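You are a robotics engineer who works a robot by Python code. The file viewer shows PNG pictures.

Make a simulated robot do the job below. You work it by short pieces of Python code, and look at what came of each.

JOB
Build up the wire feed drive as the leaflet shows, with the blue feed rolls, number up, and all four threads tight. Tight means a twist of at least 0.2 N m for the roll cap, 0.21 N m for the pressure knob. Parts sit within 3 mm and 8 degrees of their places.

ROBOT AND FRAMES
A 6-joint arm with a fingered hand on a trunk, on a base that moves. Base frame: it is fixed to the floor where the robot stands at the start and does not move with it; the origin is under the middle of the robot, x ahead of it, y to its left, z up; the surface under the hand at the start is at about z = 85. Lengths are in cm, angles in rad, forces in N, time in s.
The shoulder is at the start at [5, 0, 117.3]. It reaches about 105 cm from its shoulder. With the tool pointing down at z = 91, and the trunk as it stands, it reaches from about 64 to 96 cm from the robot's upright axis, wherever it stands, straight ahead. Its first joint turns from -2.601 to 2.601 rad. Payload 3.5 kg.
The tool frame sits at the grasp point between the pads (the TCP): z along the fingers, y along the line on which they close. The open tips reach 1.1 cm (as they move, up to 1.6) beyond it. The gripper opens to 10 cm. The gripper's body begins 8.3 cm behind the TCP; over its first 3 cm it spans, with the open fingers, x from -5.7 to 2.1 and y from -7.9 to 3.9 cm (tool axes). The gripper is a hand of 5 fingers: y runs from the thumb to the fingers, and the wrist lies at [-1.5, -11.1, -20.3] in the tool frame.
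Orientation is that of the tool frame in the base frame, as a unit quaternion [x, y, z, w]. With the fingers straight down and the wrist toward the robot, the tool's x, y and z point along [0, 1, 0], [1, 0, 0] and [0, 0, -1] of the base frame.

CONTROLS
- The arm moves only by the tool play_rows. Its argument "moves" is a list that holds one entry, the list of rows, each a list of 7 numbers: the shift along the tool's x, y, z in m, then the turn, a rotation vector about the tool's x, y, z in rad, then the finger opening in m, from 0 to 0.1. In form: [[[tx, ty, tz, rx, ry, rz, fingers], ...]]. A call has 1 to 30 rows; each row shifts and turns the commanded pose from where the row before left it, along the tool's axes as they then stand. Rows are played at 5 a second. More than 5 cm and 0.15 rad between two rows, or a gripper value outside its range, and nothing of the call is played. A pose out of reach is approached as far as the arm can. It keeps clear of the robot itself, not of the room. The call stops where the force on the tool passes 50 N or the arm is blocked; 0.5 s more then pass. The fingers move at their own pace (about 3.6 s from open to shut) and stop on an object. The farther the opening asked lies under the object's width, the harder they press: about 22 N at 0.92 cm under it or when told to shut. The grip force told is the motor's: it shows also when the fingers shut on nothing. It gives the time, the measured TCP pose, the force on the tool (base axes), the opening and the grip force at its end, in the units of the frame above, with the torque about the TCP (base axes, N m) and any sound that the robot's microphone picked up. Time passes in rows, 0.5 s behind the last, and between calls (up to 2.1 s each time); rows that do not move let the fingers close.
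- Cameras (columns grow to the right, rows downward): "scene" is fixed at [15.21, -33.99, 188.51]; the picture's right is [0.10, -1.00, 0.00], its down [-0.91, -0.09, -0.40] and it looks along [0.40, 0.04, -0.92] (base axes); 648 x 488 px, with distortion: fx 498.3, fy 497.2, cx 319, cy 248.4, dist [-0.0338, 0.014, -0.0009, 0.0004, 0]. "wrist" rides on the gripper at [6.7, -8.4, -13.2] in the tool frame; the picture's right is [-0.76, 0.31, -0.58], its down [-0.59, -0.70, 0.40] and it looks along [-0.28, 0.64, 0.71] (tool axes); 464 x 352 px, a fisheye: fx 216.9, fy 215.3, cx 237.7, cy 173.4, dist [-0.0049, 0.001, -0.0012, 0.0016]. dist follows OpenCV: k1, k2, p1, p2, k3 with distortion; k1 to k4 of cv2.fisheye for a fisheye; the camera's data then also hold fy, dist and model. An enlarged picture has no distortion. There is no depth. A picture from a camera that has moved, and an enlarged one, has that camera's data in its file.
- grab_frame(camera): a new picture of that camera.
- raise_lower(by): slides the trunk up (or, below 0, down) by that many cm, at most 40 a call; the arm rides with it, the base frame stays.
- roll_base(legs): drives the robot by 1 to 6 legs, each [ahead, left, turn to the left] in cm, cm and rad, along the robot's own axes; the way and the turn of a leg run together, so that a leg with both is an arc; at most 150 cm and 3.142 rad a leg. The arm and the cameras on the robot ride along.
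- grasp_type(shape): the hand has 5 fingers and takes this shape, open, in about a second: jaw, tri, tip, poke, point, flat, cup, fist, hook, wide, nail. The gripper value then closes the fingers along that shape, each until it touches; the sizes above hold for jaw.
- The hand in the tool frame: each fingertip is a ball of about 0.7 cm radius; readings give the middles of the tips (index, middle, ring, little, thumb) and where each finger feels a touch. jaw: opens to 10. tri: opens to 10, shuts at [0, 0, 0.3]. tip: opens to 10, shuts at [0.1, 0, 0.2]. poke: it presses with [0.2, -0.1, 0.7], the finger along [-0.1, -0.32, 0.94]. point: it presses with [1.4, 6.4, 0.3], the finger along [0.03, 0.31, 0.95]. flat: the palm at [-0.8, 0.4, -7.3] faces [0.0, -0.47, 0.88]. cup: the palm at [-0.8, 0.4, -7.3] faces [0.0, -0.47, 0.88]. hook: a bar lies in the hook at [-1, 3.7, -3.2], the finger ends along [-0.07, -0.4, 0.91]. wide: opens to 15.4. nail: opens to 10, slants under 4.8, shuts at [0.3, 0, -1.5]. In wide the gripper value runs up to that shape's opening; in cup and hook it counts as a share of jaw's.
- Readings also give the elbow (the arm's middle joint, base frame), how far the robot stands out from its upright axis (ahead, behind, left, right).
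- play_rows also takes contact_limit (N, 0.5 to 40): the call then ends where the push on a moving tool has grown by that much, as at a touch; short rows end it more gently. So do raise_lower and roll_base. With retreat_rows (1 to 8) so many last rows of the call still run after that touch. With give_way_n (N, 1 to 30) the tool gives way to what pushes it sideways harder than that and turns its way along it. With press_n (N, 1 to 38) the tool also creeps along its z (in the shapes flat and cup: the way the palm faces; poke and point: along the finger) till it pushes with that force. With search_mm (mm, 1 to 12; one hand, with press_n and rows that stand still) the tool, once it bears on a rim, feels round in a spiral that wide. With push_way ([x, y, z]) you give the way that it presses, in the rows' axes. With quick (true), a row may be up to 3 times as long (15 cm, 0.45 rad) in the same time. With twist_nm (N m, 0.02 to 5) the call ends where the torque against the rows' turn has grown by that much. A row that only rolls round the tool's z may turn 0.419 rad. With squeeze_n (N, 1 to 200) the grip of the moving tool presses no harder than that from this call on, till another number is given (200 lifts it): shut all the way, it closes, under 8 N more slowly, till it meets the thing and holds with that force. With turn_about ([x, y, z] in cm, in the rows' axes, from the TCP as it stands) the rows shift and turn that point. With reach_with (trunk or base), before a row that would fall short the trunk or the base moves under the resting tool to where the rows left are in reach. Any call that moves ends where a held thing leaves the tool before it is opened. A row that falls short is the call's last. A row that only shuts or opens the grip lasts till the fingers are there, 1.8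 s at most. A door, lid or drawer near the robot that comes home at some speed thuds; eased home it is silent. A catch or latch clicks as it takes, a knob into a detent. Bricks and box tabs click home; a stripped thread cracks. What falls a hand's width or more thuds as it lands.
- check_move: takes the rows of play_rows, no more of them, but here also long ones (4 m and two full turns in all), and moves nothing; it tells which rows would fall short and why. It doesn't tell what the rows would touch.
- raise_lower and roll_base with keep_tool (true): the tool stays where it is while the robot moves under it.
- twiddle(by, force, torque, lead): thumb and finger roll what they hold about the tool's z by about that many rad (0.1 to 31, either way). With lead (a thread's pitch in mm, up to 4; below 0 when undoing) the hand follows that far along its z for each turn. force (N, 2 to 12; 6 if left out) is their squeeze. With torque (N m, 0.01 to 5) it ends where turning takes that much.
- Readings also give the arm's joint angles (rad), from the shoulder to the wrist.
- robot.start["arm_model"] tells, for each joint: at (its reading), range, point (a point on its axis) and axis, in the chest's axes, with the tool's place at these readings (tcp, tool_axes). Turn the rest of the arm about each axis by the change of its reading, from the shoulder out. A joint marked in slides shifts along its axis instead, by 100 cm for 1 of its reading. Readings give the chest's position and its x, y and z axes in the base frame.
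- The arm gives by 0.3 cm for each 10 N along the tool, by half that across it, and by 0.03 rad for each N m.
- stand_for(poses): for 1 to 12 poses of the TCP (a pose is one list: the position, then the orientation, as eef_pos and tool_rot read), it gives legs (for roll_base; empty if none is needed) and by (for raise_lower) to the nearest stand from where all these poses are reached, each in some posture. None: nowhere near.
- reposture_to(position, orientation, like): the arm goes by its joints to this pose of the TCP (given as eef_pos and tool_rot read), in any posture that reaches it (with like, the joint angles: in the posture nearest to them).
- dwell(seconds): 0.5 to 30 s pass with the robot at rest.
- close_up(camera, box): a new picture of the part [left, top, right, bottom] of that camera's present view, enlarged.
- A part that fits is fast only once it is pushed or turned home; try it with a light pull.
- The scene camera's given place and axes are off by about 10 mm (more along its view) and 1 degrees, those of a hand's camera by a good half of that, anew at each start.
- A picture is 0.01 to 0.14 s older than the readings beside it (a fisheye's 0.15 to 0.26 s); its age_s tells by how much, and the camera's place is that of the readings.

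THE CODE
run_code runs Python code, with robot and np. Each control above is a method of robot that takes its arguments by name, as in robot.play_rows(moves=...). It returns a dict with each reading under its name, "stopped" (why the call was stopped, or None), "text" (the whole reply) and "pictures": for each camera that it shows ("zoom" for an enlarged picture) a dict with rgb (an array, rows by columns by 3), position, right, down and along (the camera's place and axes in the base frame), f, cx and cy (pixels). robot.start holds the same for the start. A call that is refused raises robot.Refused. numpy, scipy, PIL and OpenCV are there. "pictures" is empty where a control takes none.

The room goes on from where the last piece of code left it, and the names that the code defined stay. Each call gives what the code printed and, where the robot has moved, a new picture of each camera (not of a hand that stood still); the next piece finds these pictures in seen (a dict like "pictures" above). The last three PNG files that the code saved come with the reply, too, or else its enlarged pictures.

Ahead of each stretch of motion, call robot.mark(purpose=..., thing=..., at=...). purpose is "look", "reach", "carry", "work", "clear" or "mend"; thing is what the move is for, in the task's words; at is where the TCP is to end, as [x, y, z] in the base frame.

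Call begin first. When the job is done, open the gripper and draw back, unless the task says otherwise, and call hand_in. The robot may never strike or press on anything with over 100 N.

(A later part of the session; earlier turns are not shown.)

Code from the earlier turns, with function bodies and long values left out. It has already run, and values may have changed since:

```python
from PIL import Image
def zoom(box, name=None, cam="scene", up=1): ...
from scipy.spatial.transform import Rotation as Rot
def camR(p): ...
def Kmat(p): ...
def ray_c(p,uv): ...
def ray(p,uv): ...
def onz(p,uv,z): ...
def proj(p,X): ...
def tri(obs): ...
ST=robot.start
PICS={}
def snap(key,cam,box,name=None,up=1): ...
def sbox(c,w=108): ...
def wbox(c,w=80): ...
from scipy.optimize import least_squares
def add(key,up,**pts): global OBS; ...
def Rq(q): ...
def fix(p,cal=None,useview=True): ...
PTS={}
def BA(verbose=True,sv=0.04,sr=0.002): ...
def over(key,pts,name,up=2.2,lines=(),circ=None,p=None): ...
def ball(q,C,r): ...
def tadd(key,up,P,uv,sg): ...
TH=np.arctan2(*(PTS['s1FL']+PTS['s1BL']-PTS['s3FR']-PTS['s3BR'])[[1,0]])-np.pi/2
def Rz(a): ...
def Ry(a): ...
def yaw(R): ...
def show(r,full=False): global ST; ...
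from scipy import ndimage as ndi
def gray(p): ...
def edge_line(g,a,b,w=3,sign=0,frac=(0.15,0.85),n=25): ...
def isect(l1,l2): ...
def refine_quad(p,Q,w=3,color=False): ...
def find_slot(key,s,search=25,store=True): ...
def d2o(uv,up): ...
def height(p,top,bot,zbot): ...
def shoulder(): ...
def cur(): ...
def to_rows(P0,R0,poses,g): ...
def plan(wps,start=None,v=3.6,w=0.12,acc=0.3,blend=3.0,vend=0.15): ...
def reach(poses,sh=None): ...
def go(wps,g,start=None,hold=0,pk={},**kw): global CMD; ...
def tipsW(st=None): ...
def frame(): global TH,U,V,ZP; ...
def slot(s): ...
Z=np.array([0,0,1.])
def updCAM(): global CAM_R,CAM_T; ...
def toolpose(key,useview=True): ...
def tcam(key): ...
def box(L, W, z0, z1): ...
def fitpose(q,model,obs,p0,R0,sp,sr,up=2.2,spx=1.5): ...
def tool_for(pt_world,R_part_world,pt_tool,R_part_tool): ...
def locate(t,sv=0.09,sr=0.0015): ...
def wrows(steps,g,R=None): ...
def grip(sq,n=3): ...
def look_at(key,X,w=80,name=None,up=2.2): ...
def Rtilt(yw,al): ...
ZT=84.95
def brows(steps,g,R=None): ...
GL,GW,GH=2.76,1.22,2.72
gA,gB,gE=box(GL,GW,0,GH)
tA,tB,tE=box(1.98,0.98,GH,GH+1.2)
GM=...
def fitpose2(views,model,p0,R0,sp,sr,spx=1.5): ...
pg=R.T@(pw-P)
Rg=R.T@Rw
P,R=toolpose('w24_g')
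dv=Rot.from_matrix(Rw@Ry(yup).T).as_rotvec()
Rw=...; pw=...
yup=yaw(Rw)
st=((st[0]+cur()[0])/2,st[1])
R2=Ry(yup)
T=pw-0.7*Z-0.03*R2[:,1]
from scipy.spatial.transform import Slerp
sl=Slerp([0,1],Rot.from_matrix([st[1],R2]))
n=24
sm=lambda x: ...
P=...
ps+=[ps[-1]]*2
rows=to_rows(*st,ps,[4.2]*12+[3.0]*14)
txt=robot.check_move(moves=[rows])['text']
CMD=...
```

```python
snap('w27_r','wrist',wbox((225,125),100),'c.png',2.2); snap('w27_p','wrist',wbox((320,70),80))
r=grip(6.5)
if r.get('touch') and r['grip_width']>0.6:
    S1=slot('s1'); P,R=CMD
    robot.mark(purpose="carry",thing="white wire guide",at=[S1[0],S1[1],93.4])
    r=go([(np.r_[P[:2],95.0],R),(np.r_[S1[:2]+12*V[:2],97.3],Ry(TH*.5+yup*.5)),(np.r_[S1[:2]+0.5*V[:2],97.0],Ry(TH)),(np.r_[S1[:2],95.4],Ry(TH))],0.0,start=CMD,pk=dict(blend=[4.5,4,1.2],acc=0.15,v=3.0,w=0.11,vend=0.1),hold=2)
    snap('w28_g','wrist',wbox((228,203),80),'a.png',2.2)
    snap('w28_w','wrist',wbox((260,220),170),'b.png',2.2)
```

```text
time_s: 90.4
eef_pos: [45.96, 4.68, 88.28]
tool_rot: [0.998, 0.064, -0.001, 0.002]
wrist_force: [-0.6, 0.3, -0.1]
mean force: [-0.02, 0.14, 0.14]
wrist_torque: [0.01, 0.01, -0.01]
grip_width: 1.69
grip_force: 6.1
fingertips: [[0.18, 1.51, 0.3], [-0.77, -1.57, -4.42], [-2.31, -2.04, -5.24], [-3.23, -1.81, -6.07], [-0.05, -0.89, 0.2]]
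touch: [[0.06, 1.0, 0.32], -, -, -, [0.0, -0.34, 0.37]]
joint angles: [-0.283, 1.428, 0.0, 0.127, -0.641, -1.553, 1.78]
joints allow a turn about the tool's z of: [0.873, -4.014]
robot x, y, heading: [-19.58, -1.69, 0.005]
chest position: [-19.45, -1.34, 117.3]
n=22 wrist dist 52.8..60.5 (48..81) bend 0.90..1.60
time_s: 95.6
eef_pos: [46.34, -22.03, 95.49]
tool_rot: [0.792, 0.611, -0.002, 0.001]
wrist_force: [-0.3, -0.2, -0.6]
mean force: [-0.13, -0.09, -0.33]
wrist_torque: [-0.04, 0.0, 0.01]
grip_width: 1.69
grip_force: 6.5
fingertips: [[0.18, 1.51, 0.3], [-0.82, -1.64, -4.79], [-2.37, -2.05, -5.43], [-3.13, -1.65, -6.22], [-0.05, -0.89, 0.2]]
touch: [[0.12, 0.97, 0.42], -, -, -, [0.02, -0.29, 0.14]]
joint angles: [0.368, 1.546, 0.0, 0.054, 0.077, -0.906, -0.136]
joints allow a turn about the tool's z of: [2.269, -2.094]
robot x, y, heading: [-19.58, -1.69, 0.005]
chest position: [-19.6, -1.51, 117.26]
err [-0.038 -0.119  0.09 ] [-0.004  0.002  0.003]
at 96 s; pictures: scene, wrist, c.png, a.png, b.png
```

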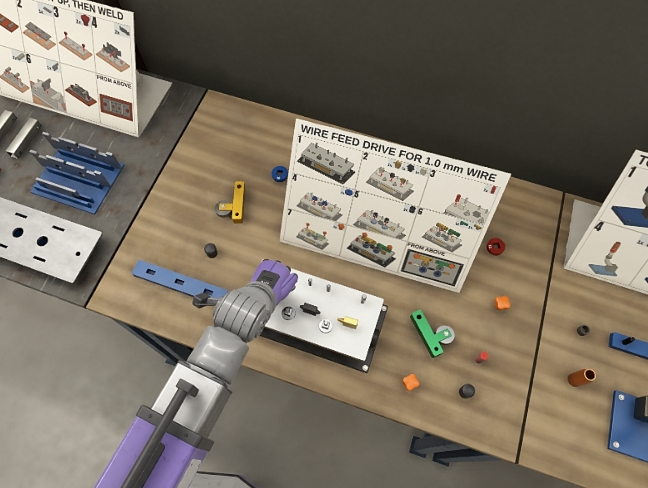

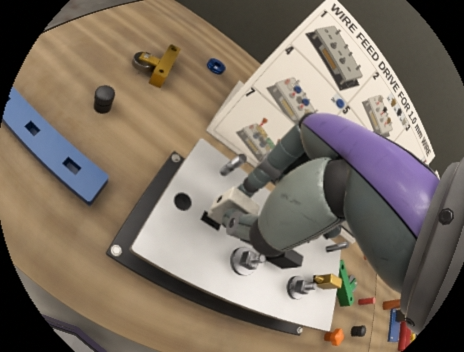

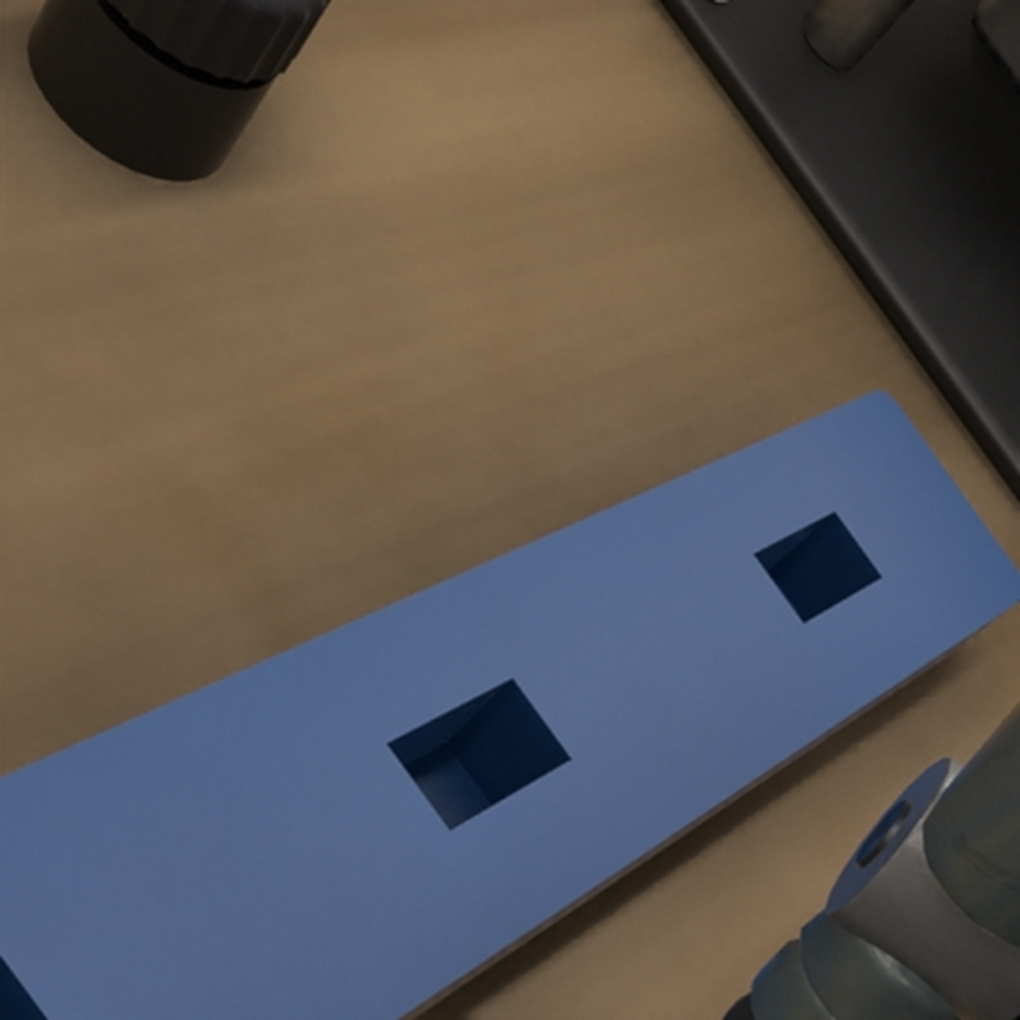

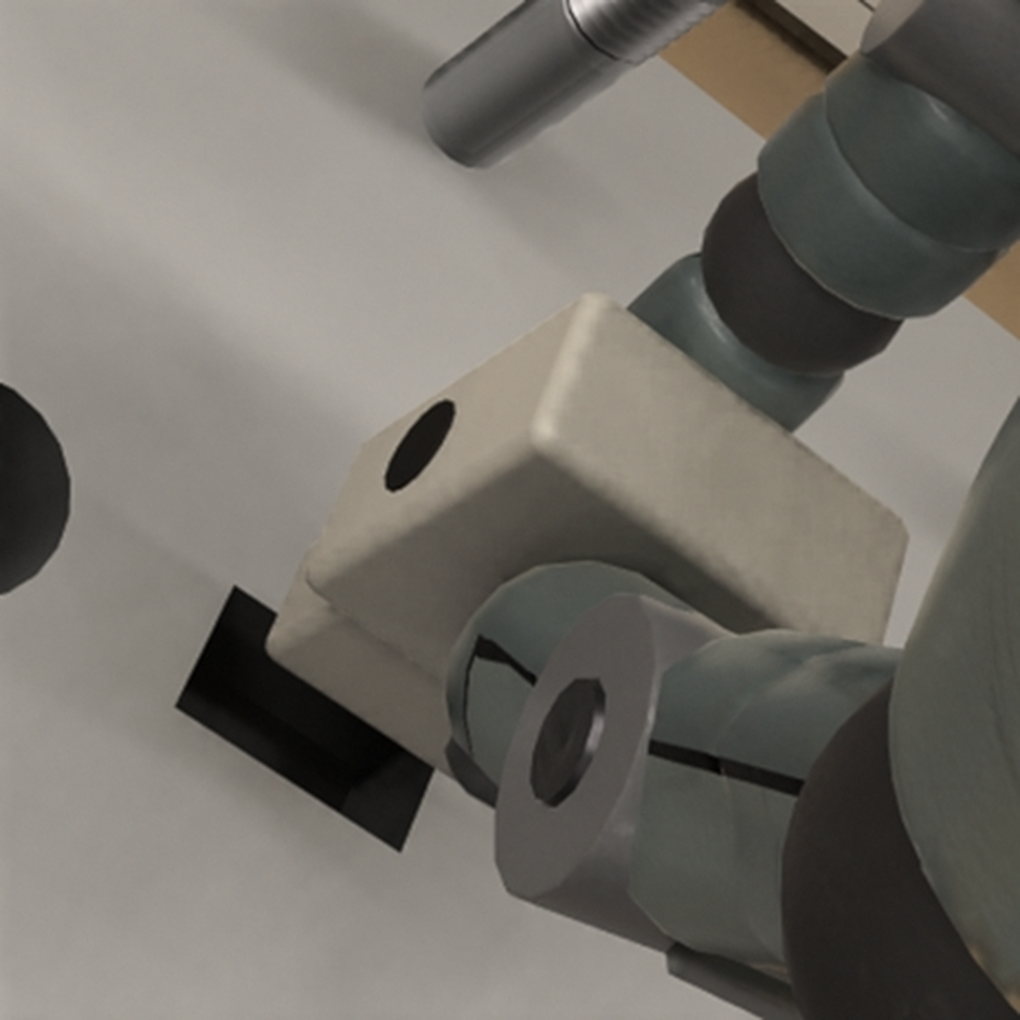

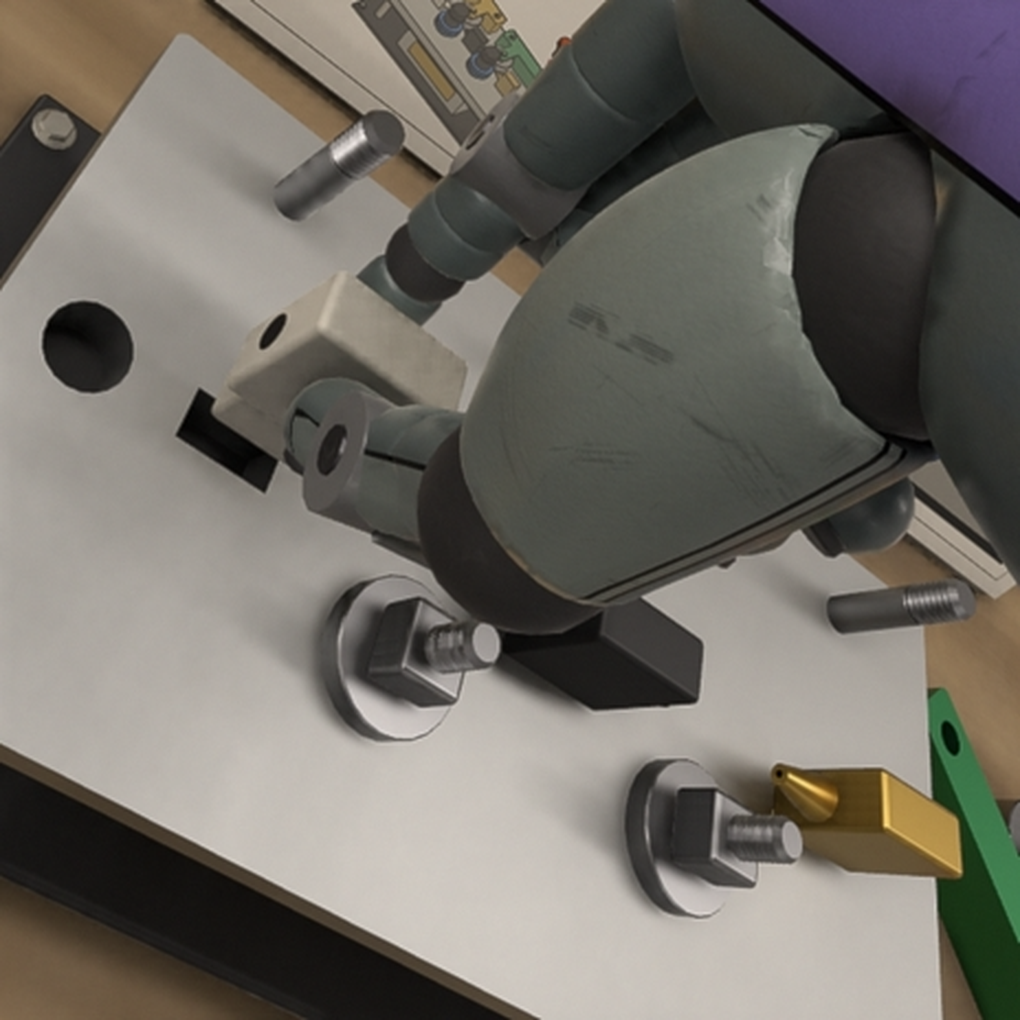

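```python
add('w27_r',2.2,r2BL=(386,744),r2BR=(513,678),r2FR=(572,759),r2FL=(451,830),r3BL=(753,554),r3BR=(835,512),r3FR=(882,576),r3FL=(804,623))
add('w28_g',2.2,s1BL=(234,585),s1FL=(175,707),s1FR=(401,853))
add('w28_w',2.2,hole=(87,346.5),studL=(385,131),shL=(485,643),shR=(792,840),studR=(966,601),gBig=(949,738))
BA(sv=0.09); frame(); updCAM(); F=np.array([U,V,Z]).T
pg,Rg=fitpose(tcam('w28_g'),GM,dict(BL=(590,288),BR=(912,527),FL=(538,438),bFL=(302,578),tFL=(261,650),bBL=(362,443)),np.array([0,0.3,-0.6]),np.eye(3),[.3,.3,.03],0.05)
tabT=pg+Rg@[0,0,GH+1.2]; print('pinch point',pg+Rg@[0,0,0.9])
P,R=toolpose('w28_g'); print('tool',P,'tab-slot (u,v,z)',(P+R@tabT-slot('s1'))@F)
```

```text
s_plL rms 0.028 [('studL', np.float64(0.072))]
s_rack2 rms 0.051 [('l2', np.float64(0.147)), ('l3', np.float64(0.069))]
w0_plR rms 0.026 [('pinR', np.float64(0.067))]
w5_white rms 0.045 [('l3', np.float64(0.077))]
tool w0_green [0.63 5.46 0.05] [-0.09   0.111  0.014]
tool w0_cap [-1.06  5.73  0.47] [-0.127  0.042  0.015]
tool w0_cap [-2.76  5.73  0.03] [-0.066  0.109  0.01 ]
tool w0_thumb [ 0.   -5.83  0.26] [ 0.06   0.069 -0.028]
tool w2_g [0.85 2.72 0.4 ] [ 0.012 -0.078  0.002]
tool w2_g [-0.89  2.75  0.41] [ 0.004 -0.015  0.001]
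tool w2_g [ 0.   -2.86  0.3 ] [ 0.053  0.018 -0.002]
cost 92.01536955501973
scene [-0.588 -0.384 -1.134  0.001  0.014  0.014] [0.249 0.245 0.177 0.002 0.002 0.001]
wrist [-0.135  0.474  0.319 -0.002  0.003  0.006] [0.049 0.049 0.101 0.002 0.001 0.001]
view 71.2 [-0.031  0.009  0.11  -0.    -0.    -0.   ]
view 75.9 [-0.014  0.022 -0.18   0.     0.     0.   ]
view 88.2 [-0.009 -0.017 -0.028  0.    -0.     0.   ]
view 95.6 [-0.025 -0.112  0.034  0.001 -0.001 -0.001]
TH -14.87106753738592 ZP 91.51345855558915
CAM_T [  6.716  -8.484 -13.226] [0.096 0.082 0.102] 29
fit px [ 1.4 -0.1  0.2 -0.1 -1.  -0.1 -1.   1.4  0.5  0.2  0.  -1.5] d [ 0.013  0.099  0.006  0.051  0.012 -0.004]
pinch point [0.024 0.353 0.305]
tool [ 46.42  -22.033  95.663] tab-slot (u,v,z) [ 0.261 -0.081  0.829]
at 96 s; pictures: none, as the robot has not moved
```

```python
def find_circle(key,name,rad,search=14,store=True,dark=True,C=None,w=3):
    p=PICS[key]; q=fix(p); C=PTS[name] if C is None else C; g=gray(p)
    t=np.linspace(0,2*np.pi,48,endpoint=False); ring=np.c_[np.cos(t),np.sin(t),0*t]
    E=proj(q,C+rad*ring); c0=proj(q,C); T_=np.roll(E,-1,0)-np.roll(E,1,0); N=np.c_[T_[:,1],-T_[:,0]]; N/=np.linalg.norm(N,axis=1)[:,None]
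    if np.mean(np.sum(N*(E-c0),1))<0: N=-N
    sg=1 if dark else -1
    smp=lambda X:ndi.map_coordinates(g,[X[:,1],X[:,0]],order=1,mode='nearest')
    best=max((sg*np.mean(np.clip(smp(E+d+1.5*N)-smp(E+d-1.5*N),-40,40)),d) for d in [(a,b) for a in range(-search,search+1) for b in range(-search,search+1)])
    d=np.array(best[1],float); s=np.arange(-w,w+.01,.1)
    off=np.array([s[np.argmax(sg*np.gradient(ndi.gaussian_filter1d(smp(e+d+np.outer(s,n)),6)))] for e,n in zip(E,N)])
    sol=least_squares(lambda x:N@x[:2]+x[2]-off,[0,0,0],loss='cauchy',f_scale=0.4).x
    c=c0+d+sol[:2]; print(key,name,'score %.0f'%best[0],'shift',d+sol[:2],'dr %.1f'%sol[2])
    if store: add(key,1,**{name:c})
    return c
Rg_use=Rot.from_rotvec(Rot.from_matrix(Rg).as_rotvec()*0.8).as_matrix()
tgt=tool_for(slot('s1')+0.22*Z+0.1*U,Ry(TH),tabT,Rg_use)
r=go([tgt],0.0,start=toolpose('w28_g'),pk=dict(v=0.5,w=0.04),hold=2)
snap('w29_g','wrist',wbox((228,203),80),'a.png',2.2)
look_at('w29_w',PTS['hole'],60); find_circle('w29_w','hole',0.88,25); look_at('w29_r',slot('r3'),60); find_slot('w29_r','r3'); locate(ST['time_s'])
P,R=toolpose('w29_g'); print('tool',P,'tab-slot (u,v,z)',(P+R@tabT-slot('s1'))@F)
over('w29_g',[PTS['s1'+c] for c in ('BL','FL','FR')],'a.png',lines=[P+(pg+E@Rg.T)@R.T for E in gE[:1]+tE[1:2]])
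```

```text
n=6 wrist dist 52.3..53.2 (48..81) bend 0.84..0.89
time_s: 96.8
eef_pos: [46.09, -21.81, 94.97]
tool_rot: [0.795, 0.606, 0.009, 0.017]
wrist_force: [-0.1, 0.4, 0.4]
mean force: [0.21, 0.0, -0.85]
wrist_torque: [0.0, -0.02, 0.0]
grip_width: 1.69
grip_force: 6.7
fingertips: [[0.18, 1.51, 0.3], [-0.82, -1.64, -4.79], [-2.37, -2.05, -5.43], [-3.13, -1.65, -6.22], [-0.05, -0.89, 0.2]]
touch: [[0.07, 1.04, 0.26], -, -, -, [-0.01, -0.3, 0.25]]
joint angles: [0.365, 1.525, 0.0, 0.044, 0.075, -0.845, -0.127]
joints allow a turn about the tool's z of: [2.443, -2.269]
robot x, y, heading: [-19.58, -1.69, 0.005]
chest position: [-19.6, -1.52, 117.26]
err [-0.063  0.053 -0.073] [ 0.004  0.002 -0.005]
w29_w hole score 18 shift [0.225 0.406] dr -0.4
w29_r r3 [59.3  1.  -1. ] [[1.6, -1.0], [1.8, -0.9], [-0.0, -1.3], [1.5, -1.1]]
view 96.8 [-0.008  0.007  0.007 -0.     0.     0.001] cost 1.2 5
tool [ 46.199 -21.735  94.954] tab-slot (u,v,z) [0.104 0.151 0.13 ]
at 97 s; pictures: scene, wrist, a.png
```

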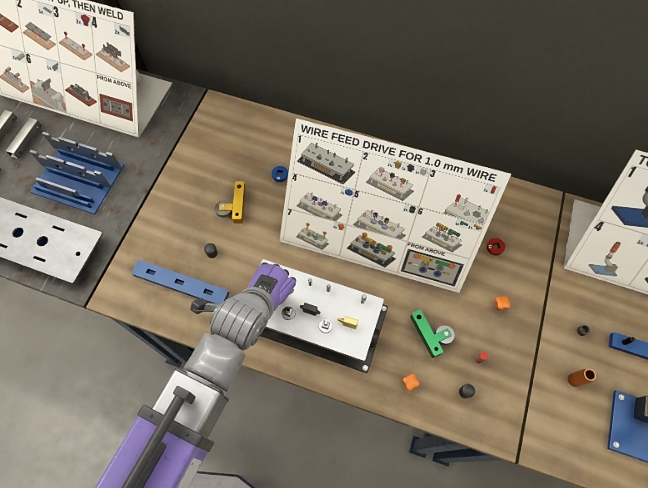

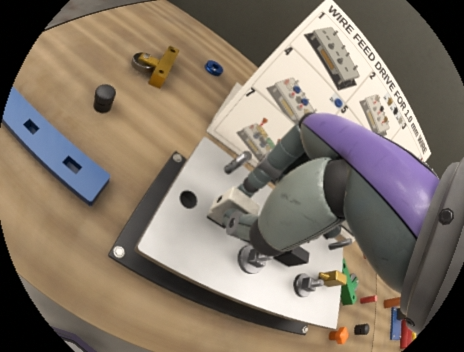

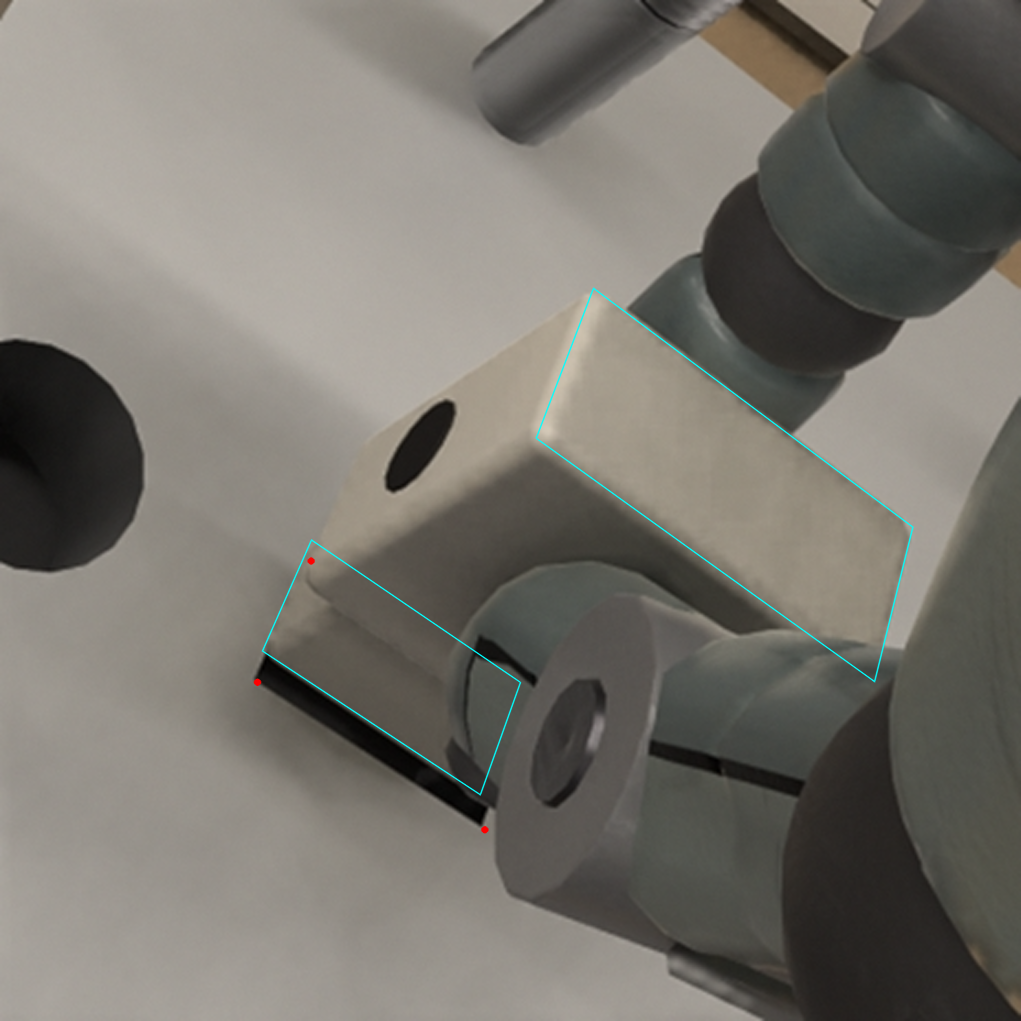

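```python
robot.mark(purpose="work",thing="white wire guide",at=[S1[0],S1[1],93.6])
rows=wrows([(-0.08,-0.12,0),(0,0,0),(0,0,-0.1),(0,0,-0.12),(0,0,-0.15),(0,0,-0.2),(0,0,-0.2),(0,0,-0.2),(0,0,-0.2),(0,0,-0.15),(0,0,-0.1),(0,0,-0.1),(0,0,0),(0,0,0)],0)
r=show(robot.play_rows(moves=[rows],contact_limit=3))
snap('w30_g','wrist',wbox((228,203),80),'a.png',2.2)
look_at('w30_w',PTS['hole'],60); find_circle('w30_w','hole',0.88,25); look_at('w30_r',slot('r3'),60); find_slot('w30_r','r3'); locate(ST['time_s'])
P,R=toolpose('w30_g'); print('tool',P,'tab-slot (u,v,z)',(P+R@tabT-slot('s1'))@F)
over('w30_g',[PTS['s1'+c] for c in ('BL','FL','FR')],'a.png',lines=[P+(pg+E@Rg.T)@R.T for E in gE[:1]+tE[1:2]])
```

```text
time_s: 99.0
eef_pos: [46.0, -21.83, 94.61]
tool_rot: [0.795, 0.606, 0.009, 0.017]
wrist_force: [0.2, 0.1, 0.2]
wrist_torque: [-0.01, -0.02, -0.02]
grip_width: 0.82
grip_force: 6.1
fingertips: [[0.11, 1.42, 0.3], [-0.87, -1.57, -4.89], [-2.3, -1.93, -5.52], [-3.19, -1.61, -6.26], [0.01, -0.97, 0.35]]
touch: [[0.15, 0.91, 0.3], -, -, -, [-0.01, -0.4, 0.32]]
joint angles: [0.367, 1.517, 0.0, 0.042, 0.077, -0.836, -0.131]
joints allow a turn about the tool's z of: [2.443, -2.269]
robot x, y, heading: [-19.58, -1.69, 0.005]
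chest position: [-19.6, -1.52, 117.26]
stopped in row 8: the force on the tool changed by as much as was asked; the commanded pose now lies on the row's line, as far along as the tool got
w30_w hole score 22 shift [-4.29   6.553] dr -1.9
w30_r r3 [63.5 -7.   4. ] [[-6.8, 3.2], [-5.4, 3.7], [-8.1, 3.7], [-8.0, 3.4]]
view 99.0 [ 0.117 -0.046 -0.026  0.    -0.    -0.001] cost 2.0 5
tool [ 46.024 -21.797  94.502] tab-slot (u,v,z) [-0.048  0.045 -0.322]
at 99 s; pictures: scene, wrist, a.png
```

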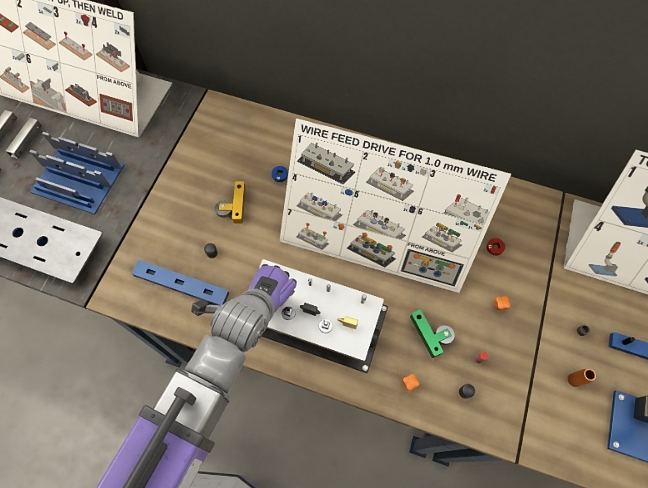

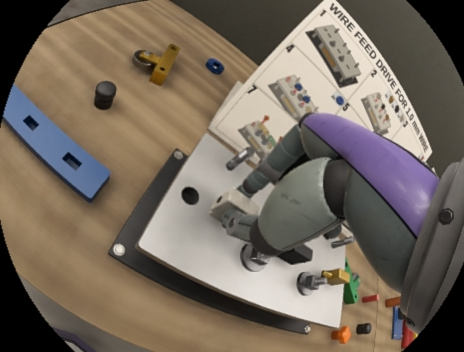

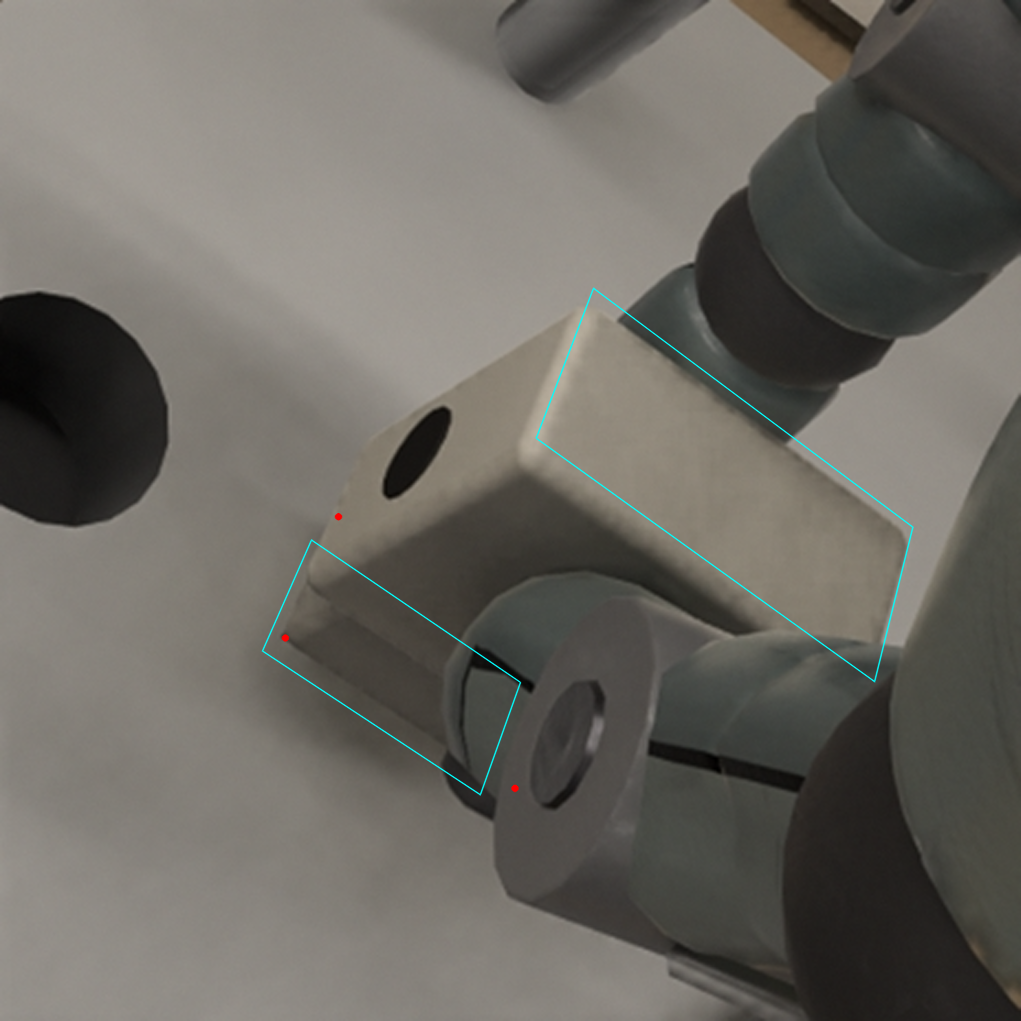

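```python
rows=wrows([(0.14,-0.04,-0.05),(0.03,0,-0.15),(0,0,-0.2),(0,0,-0.2),(0,0,-0.2),(0,0,-0.15),(0,0,-0.1),(0,0,-0.1),(0,0,0),(0,0,0)],0)
r=show(robot.play_rows(moves=[rows],contact_limit=4))
snap('w31_g','wrist',wbox((228,203),80),'a.png',2.2)
look_at('w31_w',PTS['hole'],60); find_circle('w31_w','hole',0.86,25); look_at('w31_r',slot('r3'),60); find_slot('w31_r','r3'); locate(ST['time_s'])
P,R=toolpose('w31_g'); print('tool',P,'tab-slot (u,v,z)',(P+R@tabT-slot('s1'))@F)
Image.fromarray(PICS['s_cap2']['rgb']).resize((1102,830),Image.LANCZOS).save('b.png')
```

```text
time_s: 101.5
eef_pos: [46.05, -22.0, 93.49]
tool_rot: [0.795, 0.606, 0.009, 0.017]
wrist_force: [-0.6, 0.9, 0.9]
mean force: [-0.71, 1.08, 4.18]
wrist_torque: [-0.04, -0.02, 0.04]
grip_width: 1.64
grip_force: 6.0
fingertips: [[0.11, 1.42, 0.3], [-0.87, -1.57, -4.89], [-2.3, -1.93, -5.52], [-3.19, -1.61, -6.26], [0.03, -0.88, 0.22]]
touch: [[0.1, 1.06, 0.32], -, -, -, [0.06, -0.2, 0.29]]
joint angles: [0.37, 1.497, 0.0, 0.045, 0.08, -0.817, -0.136]
joints allow a turn about the tool's z of: [2.443, -2.269]
robot x, y, heading: [-19.58, -1.69, 0.005]
chest position: [-19.61, -1.5, 117.26]
stopped in row 10: the force on the tool changed by as much as was asked; the commanded pose now lies on the row's line, as far along as the tool got
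w31_w hole score 39 shift [4.4   3.062] dr -1.3
w31_r r3 [65.5  1.   3. ] [[1.0, 3.3], [1.7, 3.2], [-0.4, 2.9], [0.7, 3.3]]
view 101.5 [ 0.041  0.044 -0.024  0.001 -0.001 -0.001] cost 2.0 5
tool [ 46.184 -21.927  93.492] tab-slot (u,v,z) [ 0.137 -0.04  -1.333]
at 102 s; pictures: scene, wrist, a.png, b.png
```

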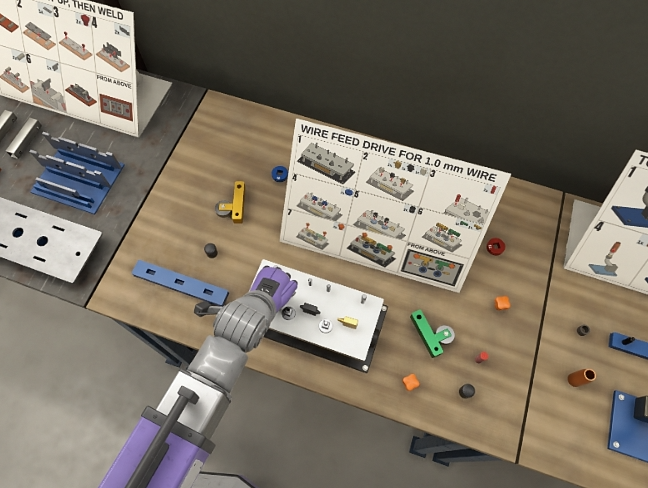

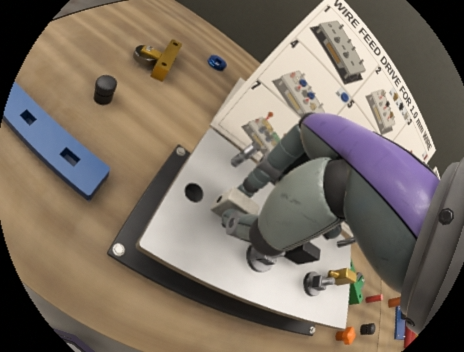

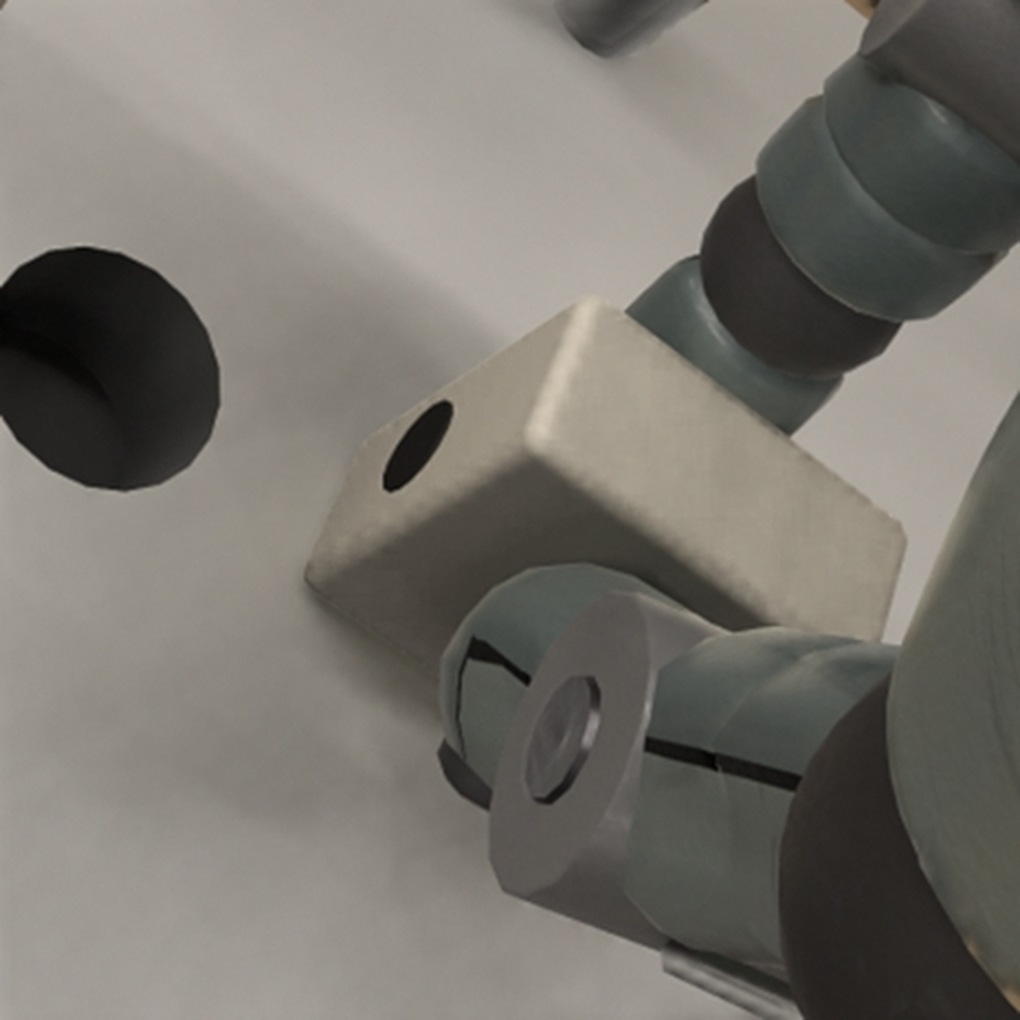

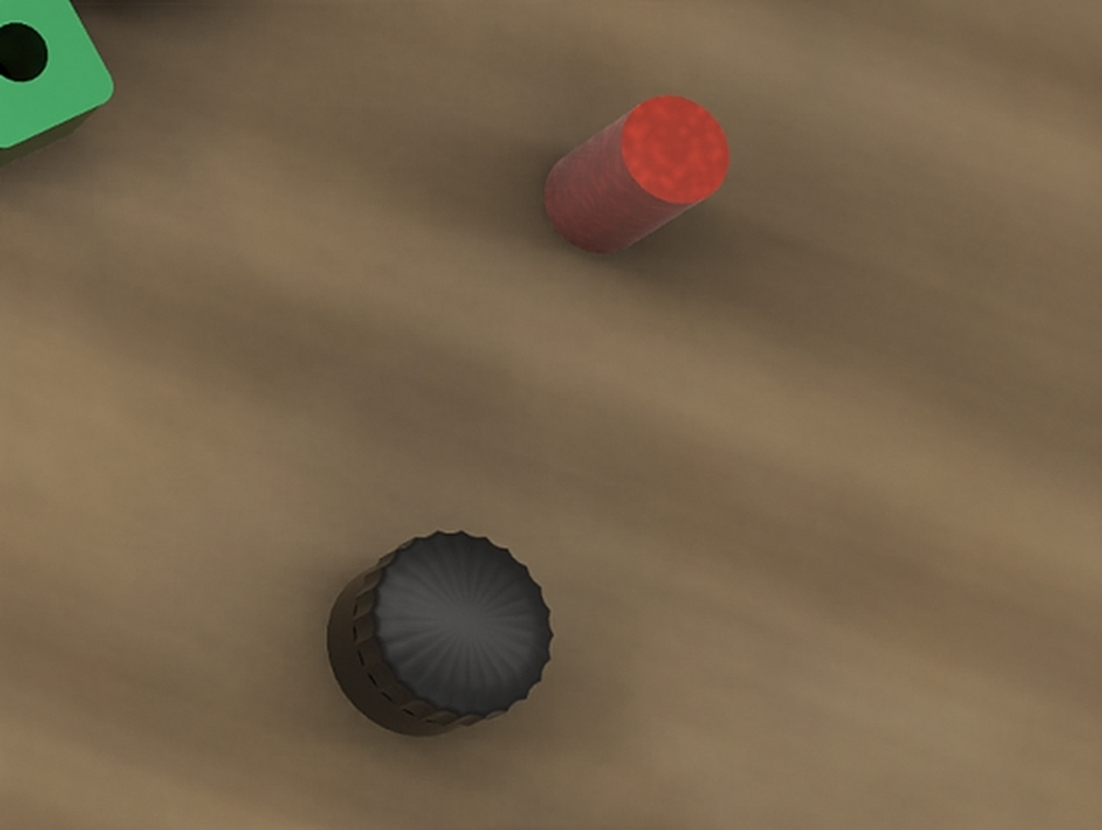

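```python
add('s_cap2',1.7,pinTop=(675.5,150),cap2=(463,622)); add('w15_r',2.2,cap2=(590,637)); add('w0_cap',2.2,cap2=(510,686))
BA(sv=0.09,verbose=False); frame(); F=np.array([U,V,Z]).T
print(PTS['pinTop'],onz(fix(PICS['s_cap2']),d2o((597,200),1.7),85.0),PTS['cap2'],onz(fix(PICS['s_cap2']),d2o((414,646),1.7),85.0))
X=onz(fix(PICS['s_cap2']),d2o([(622,150),(729,150)],1.7),PTS['pinTop'][2]); print('pin dia',np.linalg.norm(X[0]-X[1]))
X=onz(fix(PICS['s_cap2']),d2o([(374,622),(552,622)],1.7),PTS['cap2'][2]); print('cap dia',np.linalg.norm(X[0]-X[1]))
ZT=85.0
st=toolpose('w31_g')
robot.mark(purpose="clear",thing="white wire guide",at=list(st[0]+4*Z))
r=robot.play_rows(moves=[[[0,0,0,0,0,0,0.03]]]); print(r['grip_width'],r['time_s'],r['stopped'])
RP=Ry(-0.45); T=PTS['pinTop']-0.6*Z-RP@np.array([0.04,0.05,0])
robot.mark(purpose="reach",thing="red pin",at=list(T))
r=go([(np.r_[st[0][:2],98.2],st[1]),(np.r_[(T+14*V)[:2],97.5],Ry(-0.4)),(T+5*Z,RP),(T,RP)],3.4,start=st,pk=dict(blend=[2.2,6,3],acc=0.2,v=3.6),hold=2)
snap('w32_g','wrist',wbox((228,203),80),'a.png',2.2)
snap('w32_far','wrist',wbox((300,100),110),'b.png',2.2)
snap('s32','scene',sbox((300,305),120),'c.png',1.7)
```

```text
TH -14.871794153454815 ZP 91.51518851564089
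[ 38.348 -66.062  88.961] [ 38.379 -66.088  85.   ] [ 31.432 -62.981  87.662] [ 31.44  -62.993  85.   ]
pin dia 1.5986008664364821
cap dia 2.6183656492204785
2.77 103.5 None
n=22 wrist dist 52.4..74.8 (48..81) bend 0.83..0.99
time_s: 108.8
eef_pos: [38.25, -66.15, 88.29]
tool_rot: [0.846, 0.533, 0.003, -0.001]
wrist_force: [-0.8, 0.0, -0.2]
mean force: [0.08, -0.1, 0.1]
wrist_torque: [0.0, 0.03, -0.03]
grip_width: 3.13
grip_force: 0.1
fingertips: [[-0.01, 2.43, 0.36], [-0.86, -1.14, -3.19], [-2.37, -1.7, -4.11], [-3.29, -1.6, -4.89], [0.01, -2.52, 0.35]]
joint angles: [0.97, 1.456, 0.0, 0.267, 0.394, -0.915, -0.675]
joints allow a turn about the tool's z of: [1.745, -0.698]
robot x, y, heading: [-19.58, -1.69, 0.005]
chest position: [-19.54, -1.49, 117.27]
err [-0.036 -0.074 -0.071] [ 0.005 -0.004  0.004]
at 109 s; pictures: scene, wrist, a.png, b.png, c.png
```

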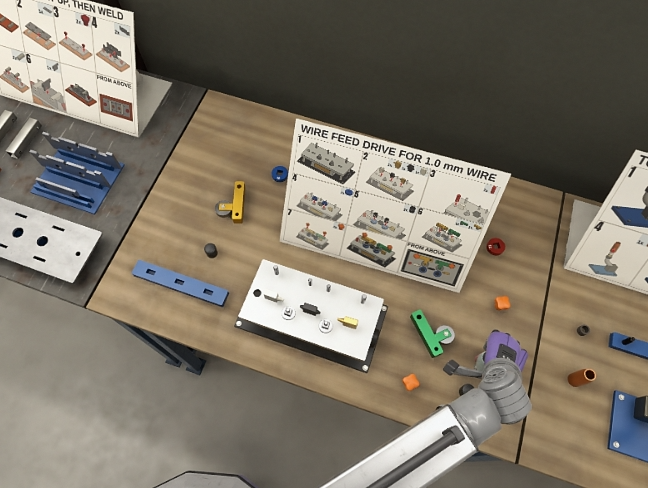

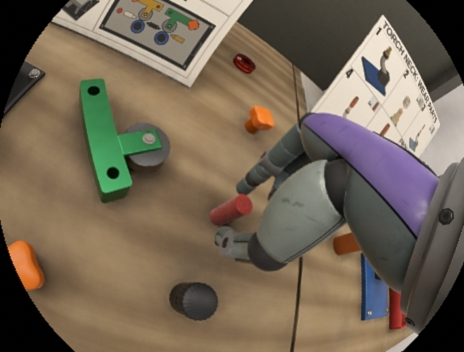

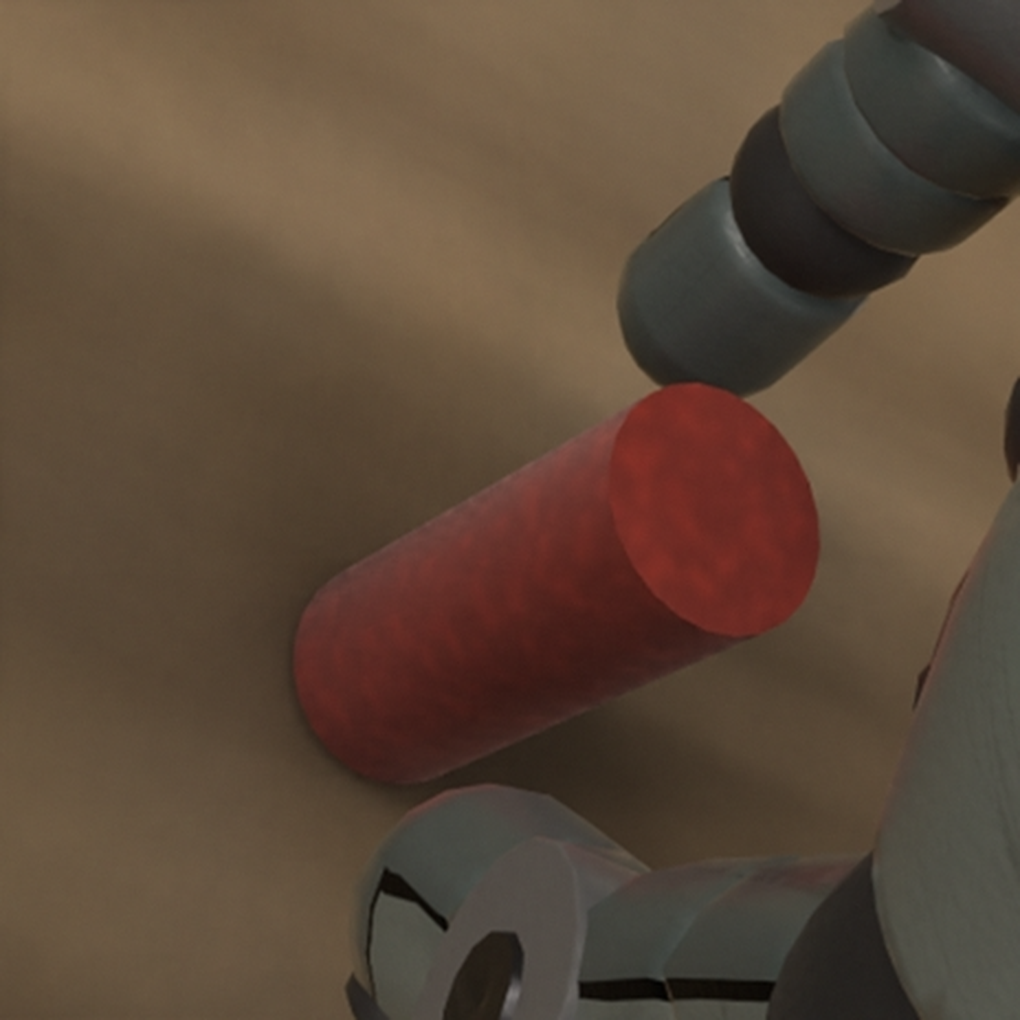

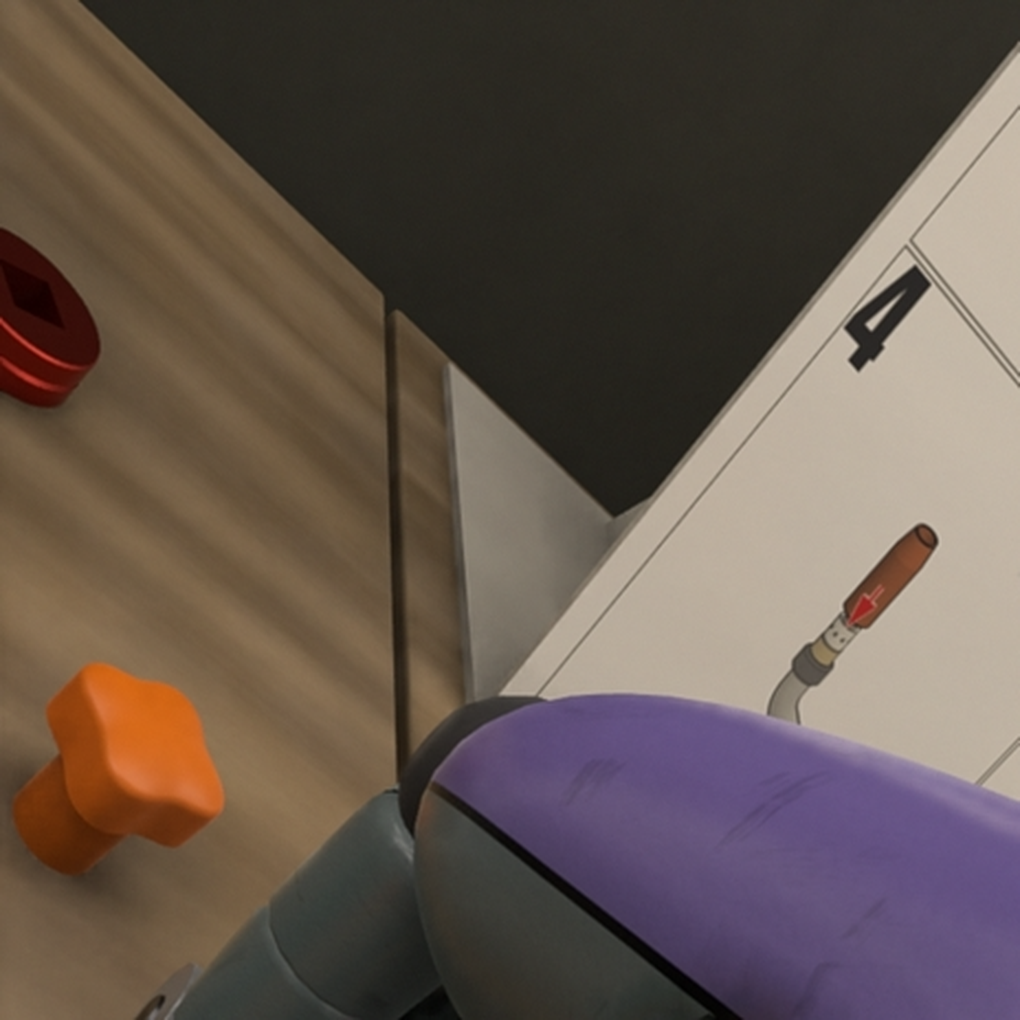

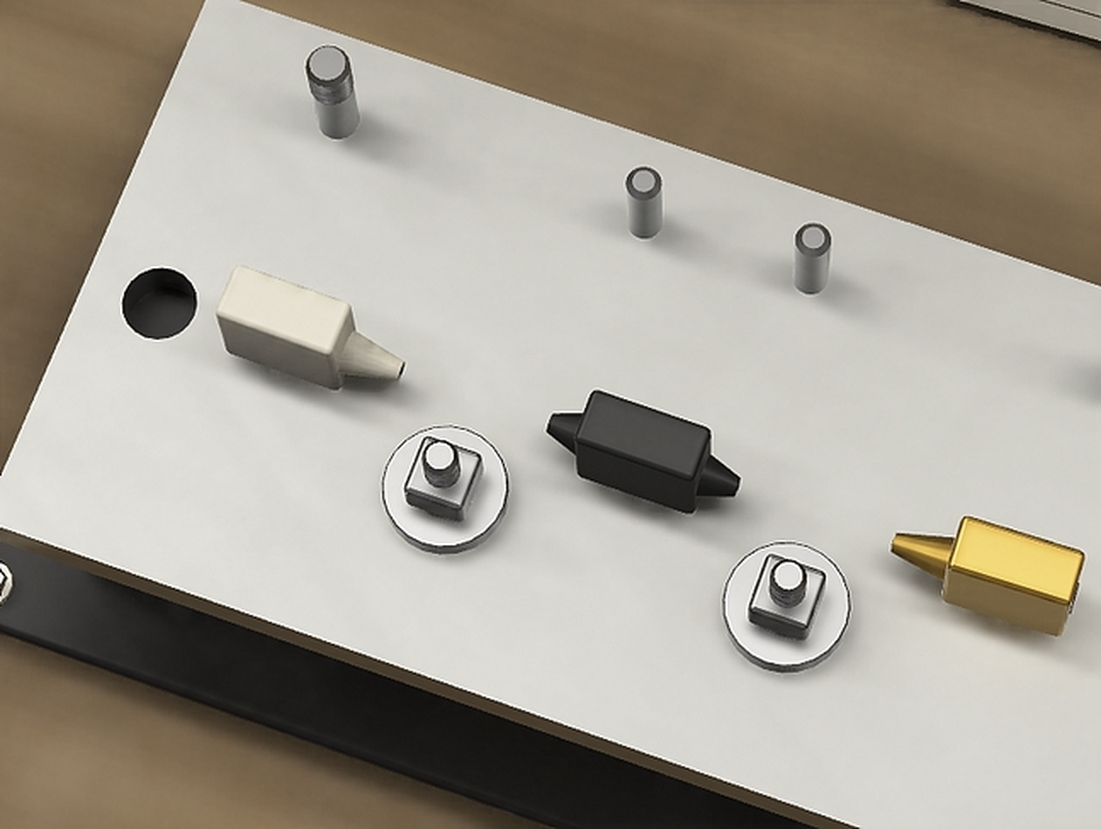

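```python
snap('w32_green','wrist',wbox((110,135),130),'b.png',2.2); snap('w32_cap','wrist',wbox((195,300),70)); snap('w32_knob','wrist',wbox((260,118),60))
find_circle('w32_green','gBig',0.52,20); find_circle('w32_green','gSm',0.44,20)
add('w32_g',2.2,pinTop=(715,509)); locate(ST['time_s'])
P,R=toolpose('w32_g'); print(P,'pin in tool',R.T@(PTS['pinTop']-P))
def circ(C,r,R=np.eye(3),n=48):
    t=np.linspace(0,2*np.pi,n+1); return C+r*np.c_[np.cos(t),np.sin(t),0*t]@R.T
over('w32_g',[],'a.png',lines=[circ(PTS['pinTop'],0.8),circ(PTS['pinTop']-4*Z,0.8)])
```

```text
w32_green gBig score 38 shift [-5.393 -2.291] dr 0.9
w32_green gSm score 40 shift [-4.952 -0.352] dr 0.4
view 108.8 [ 0.062 -0.12  -0.085 -0.    -0.    -0.   ] cost 1.7 3
[ 38.219 -66.166  88.243] pin in tool [ 0.154  0.073 -0.716]
at 109 s; pictures: b.png, a.png
```

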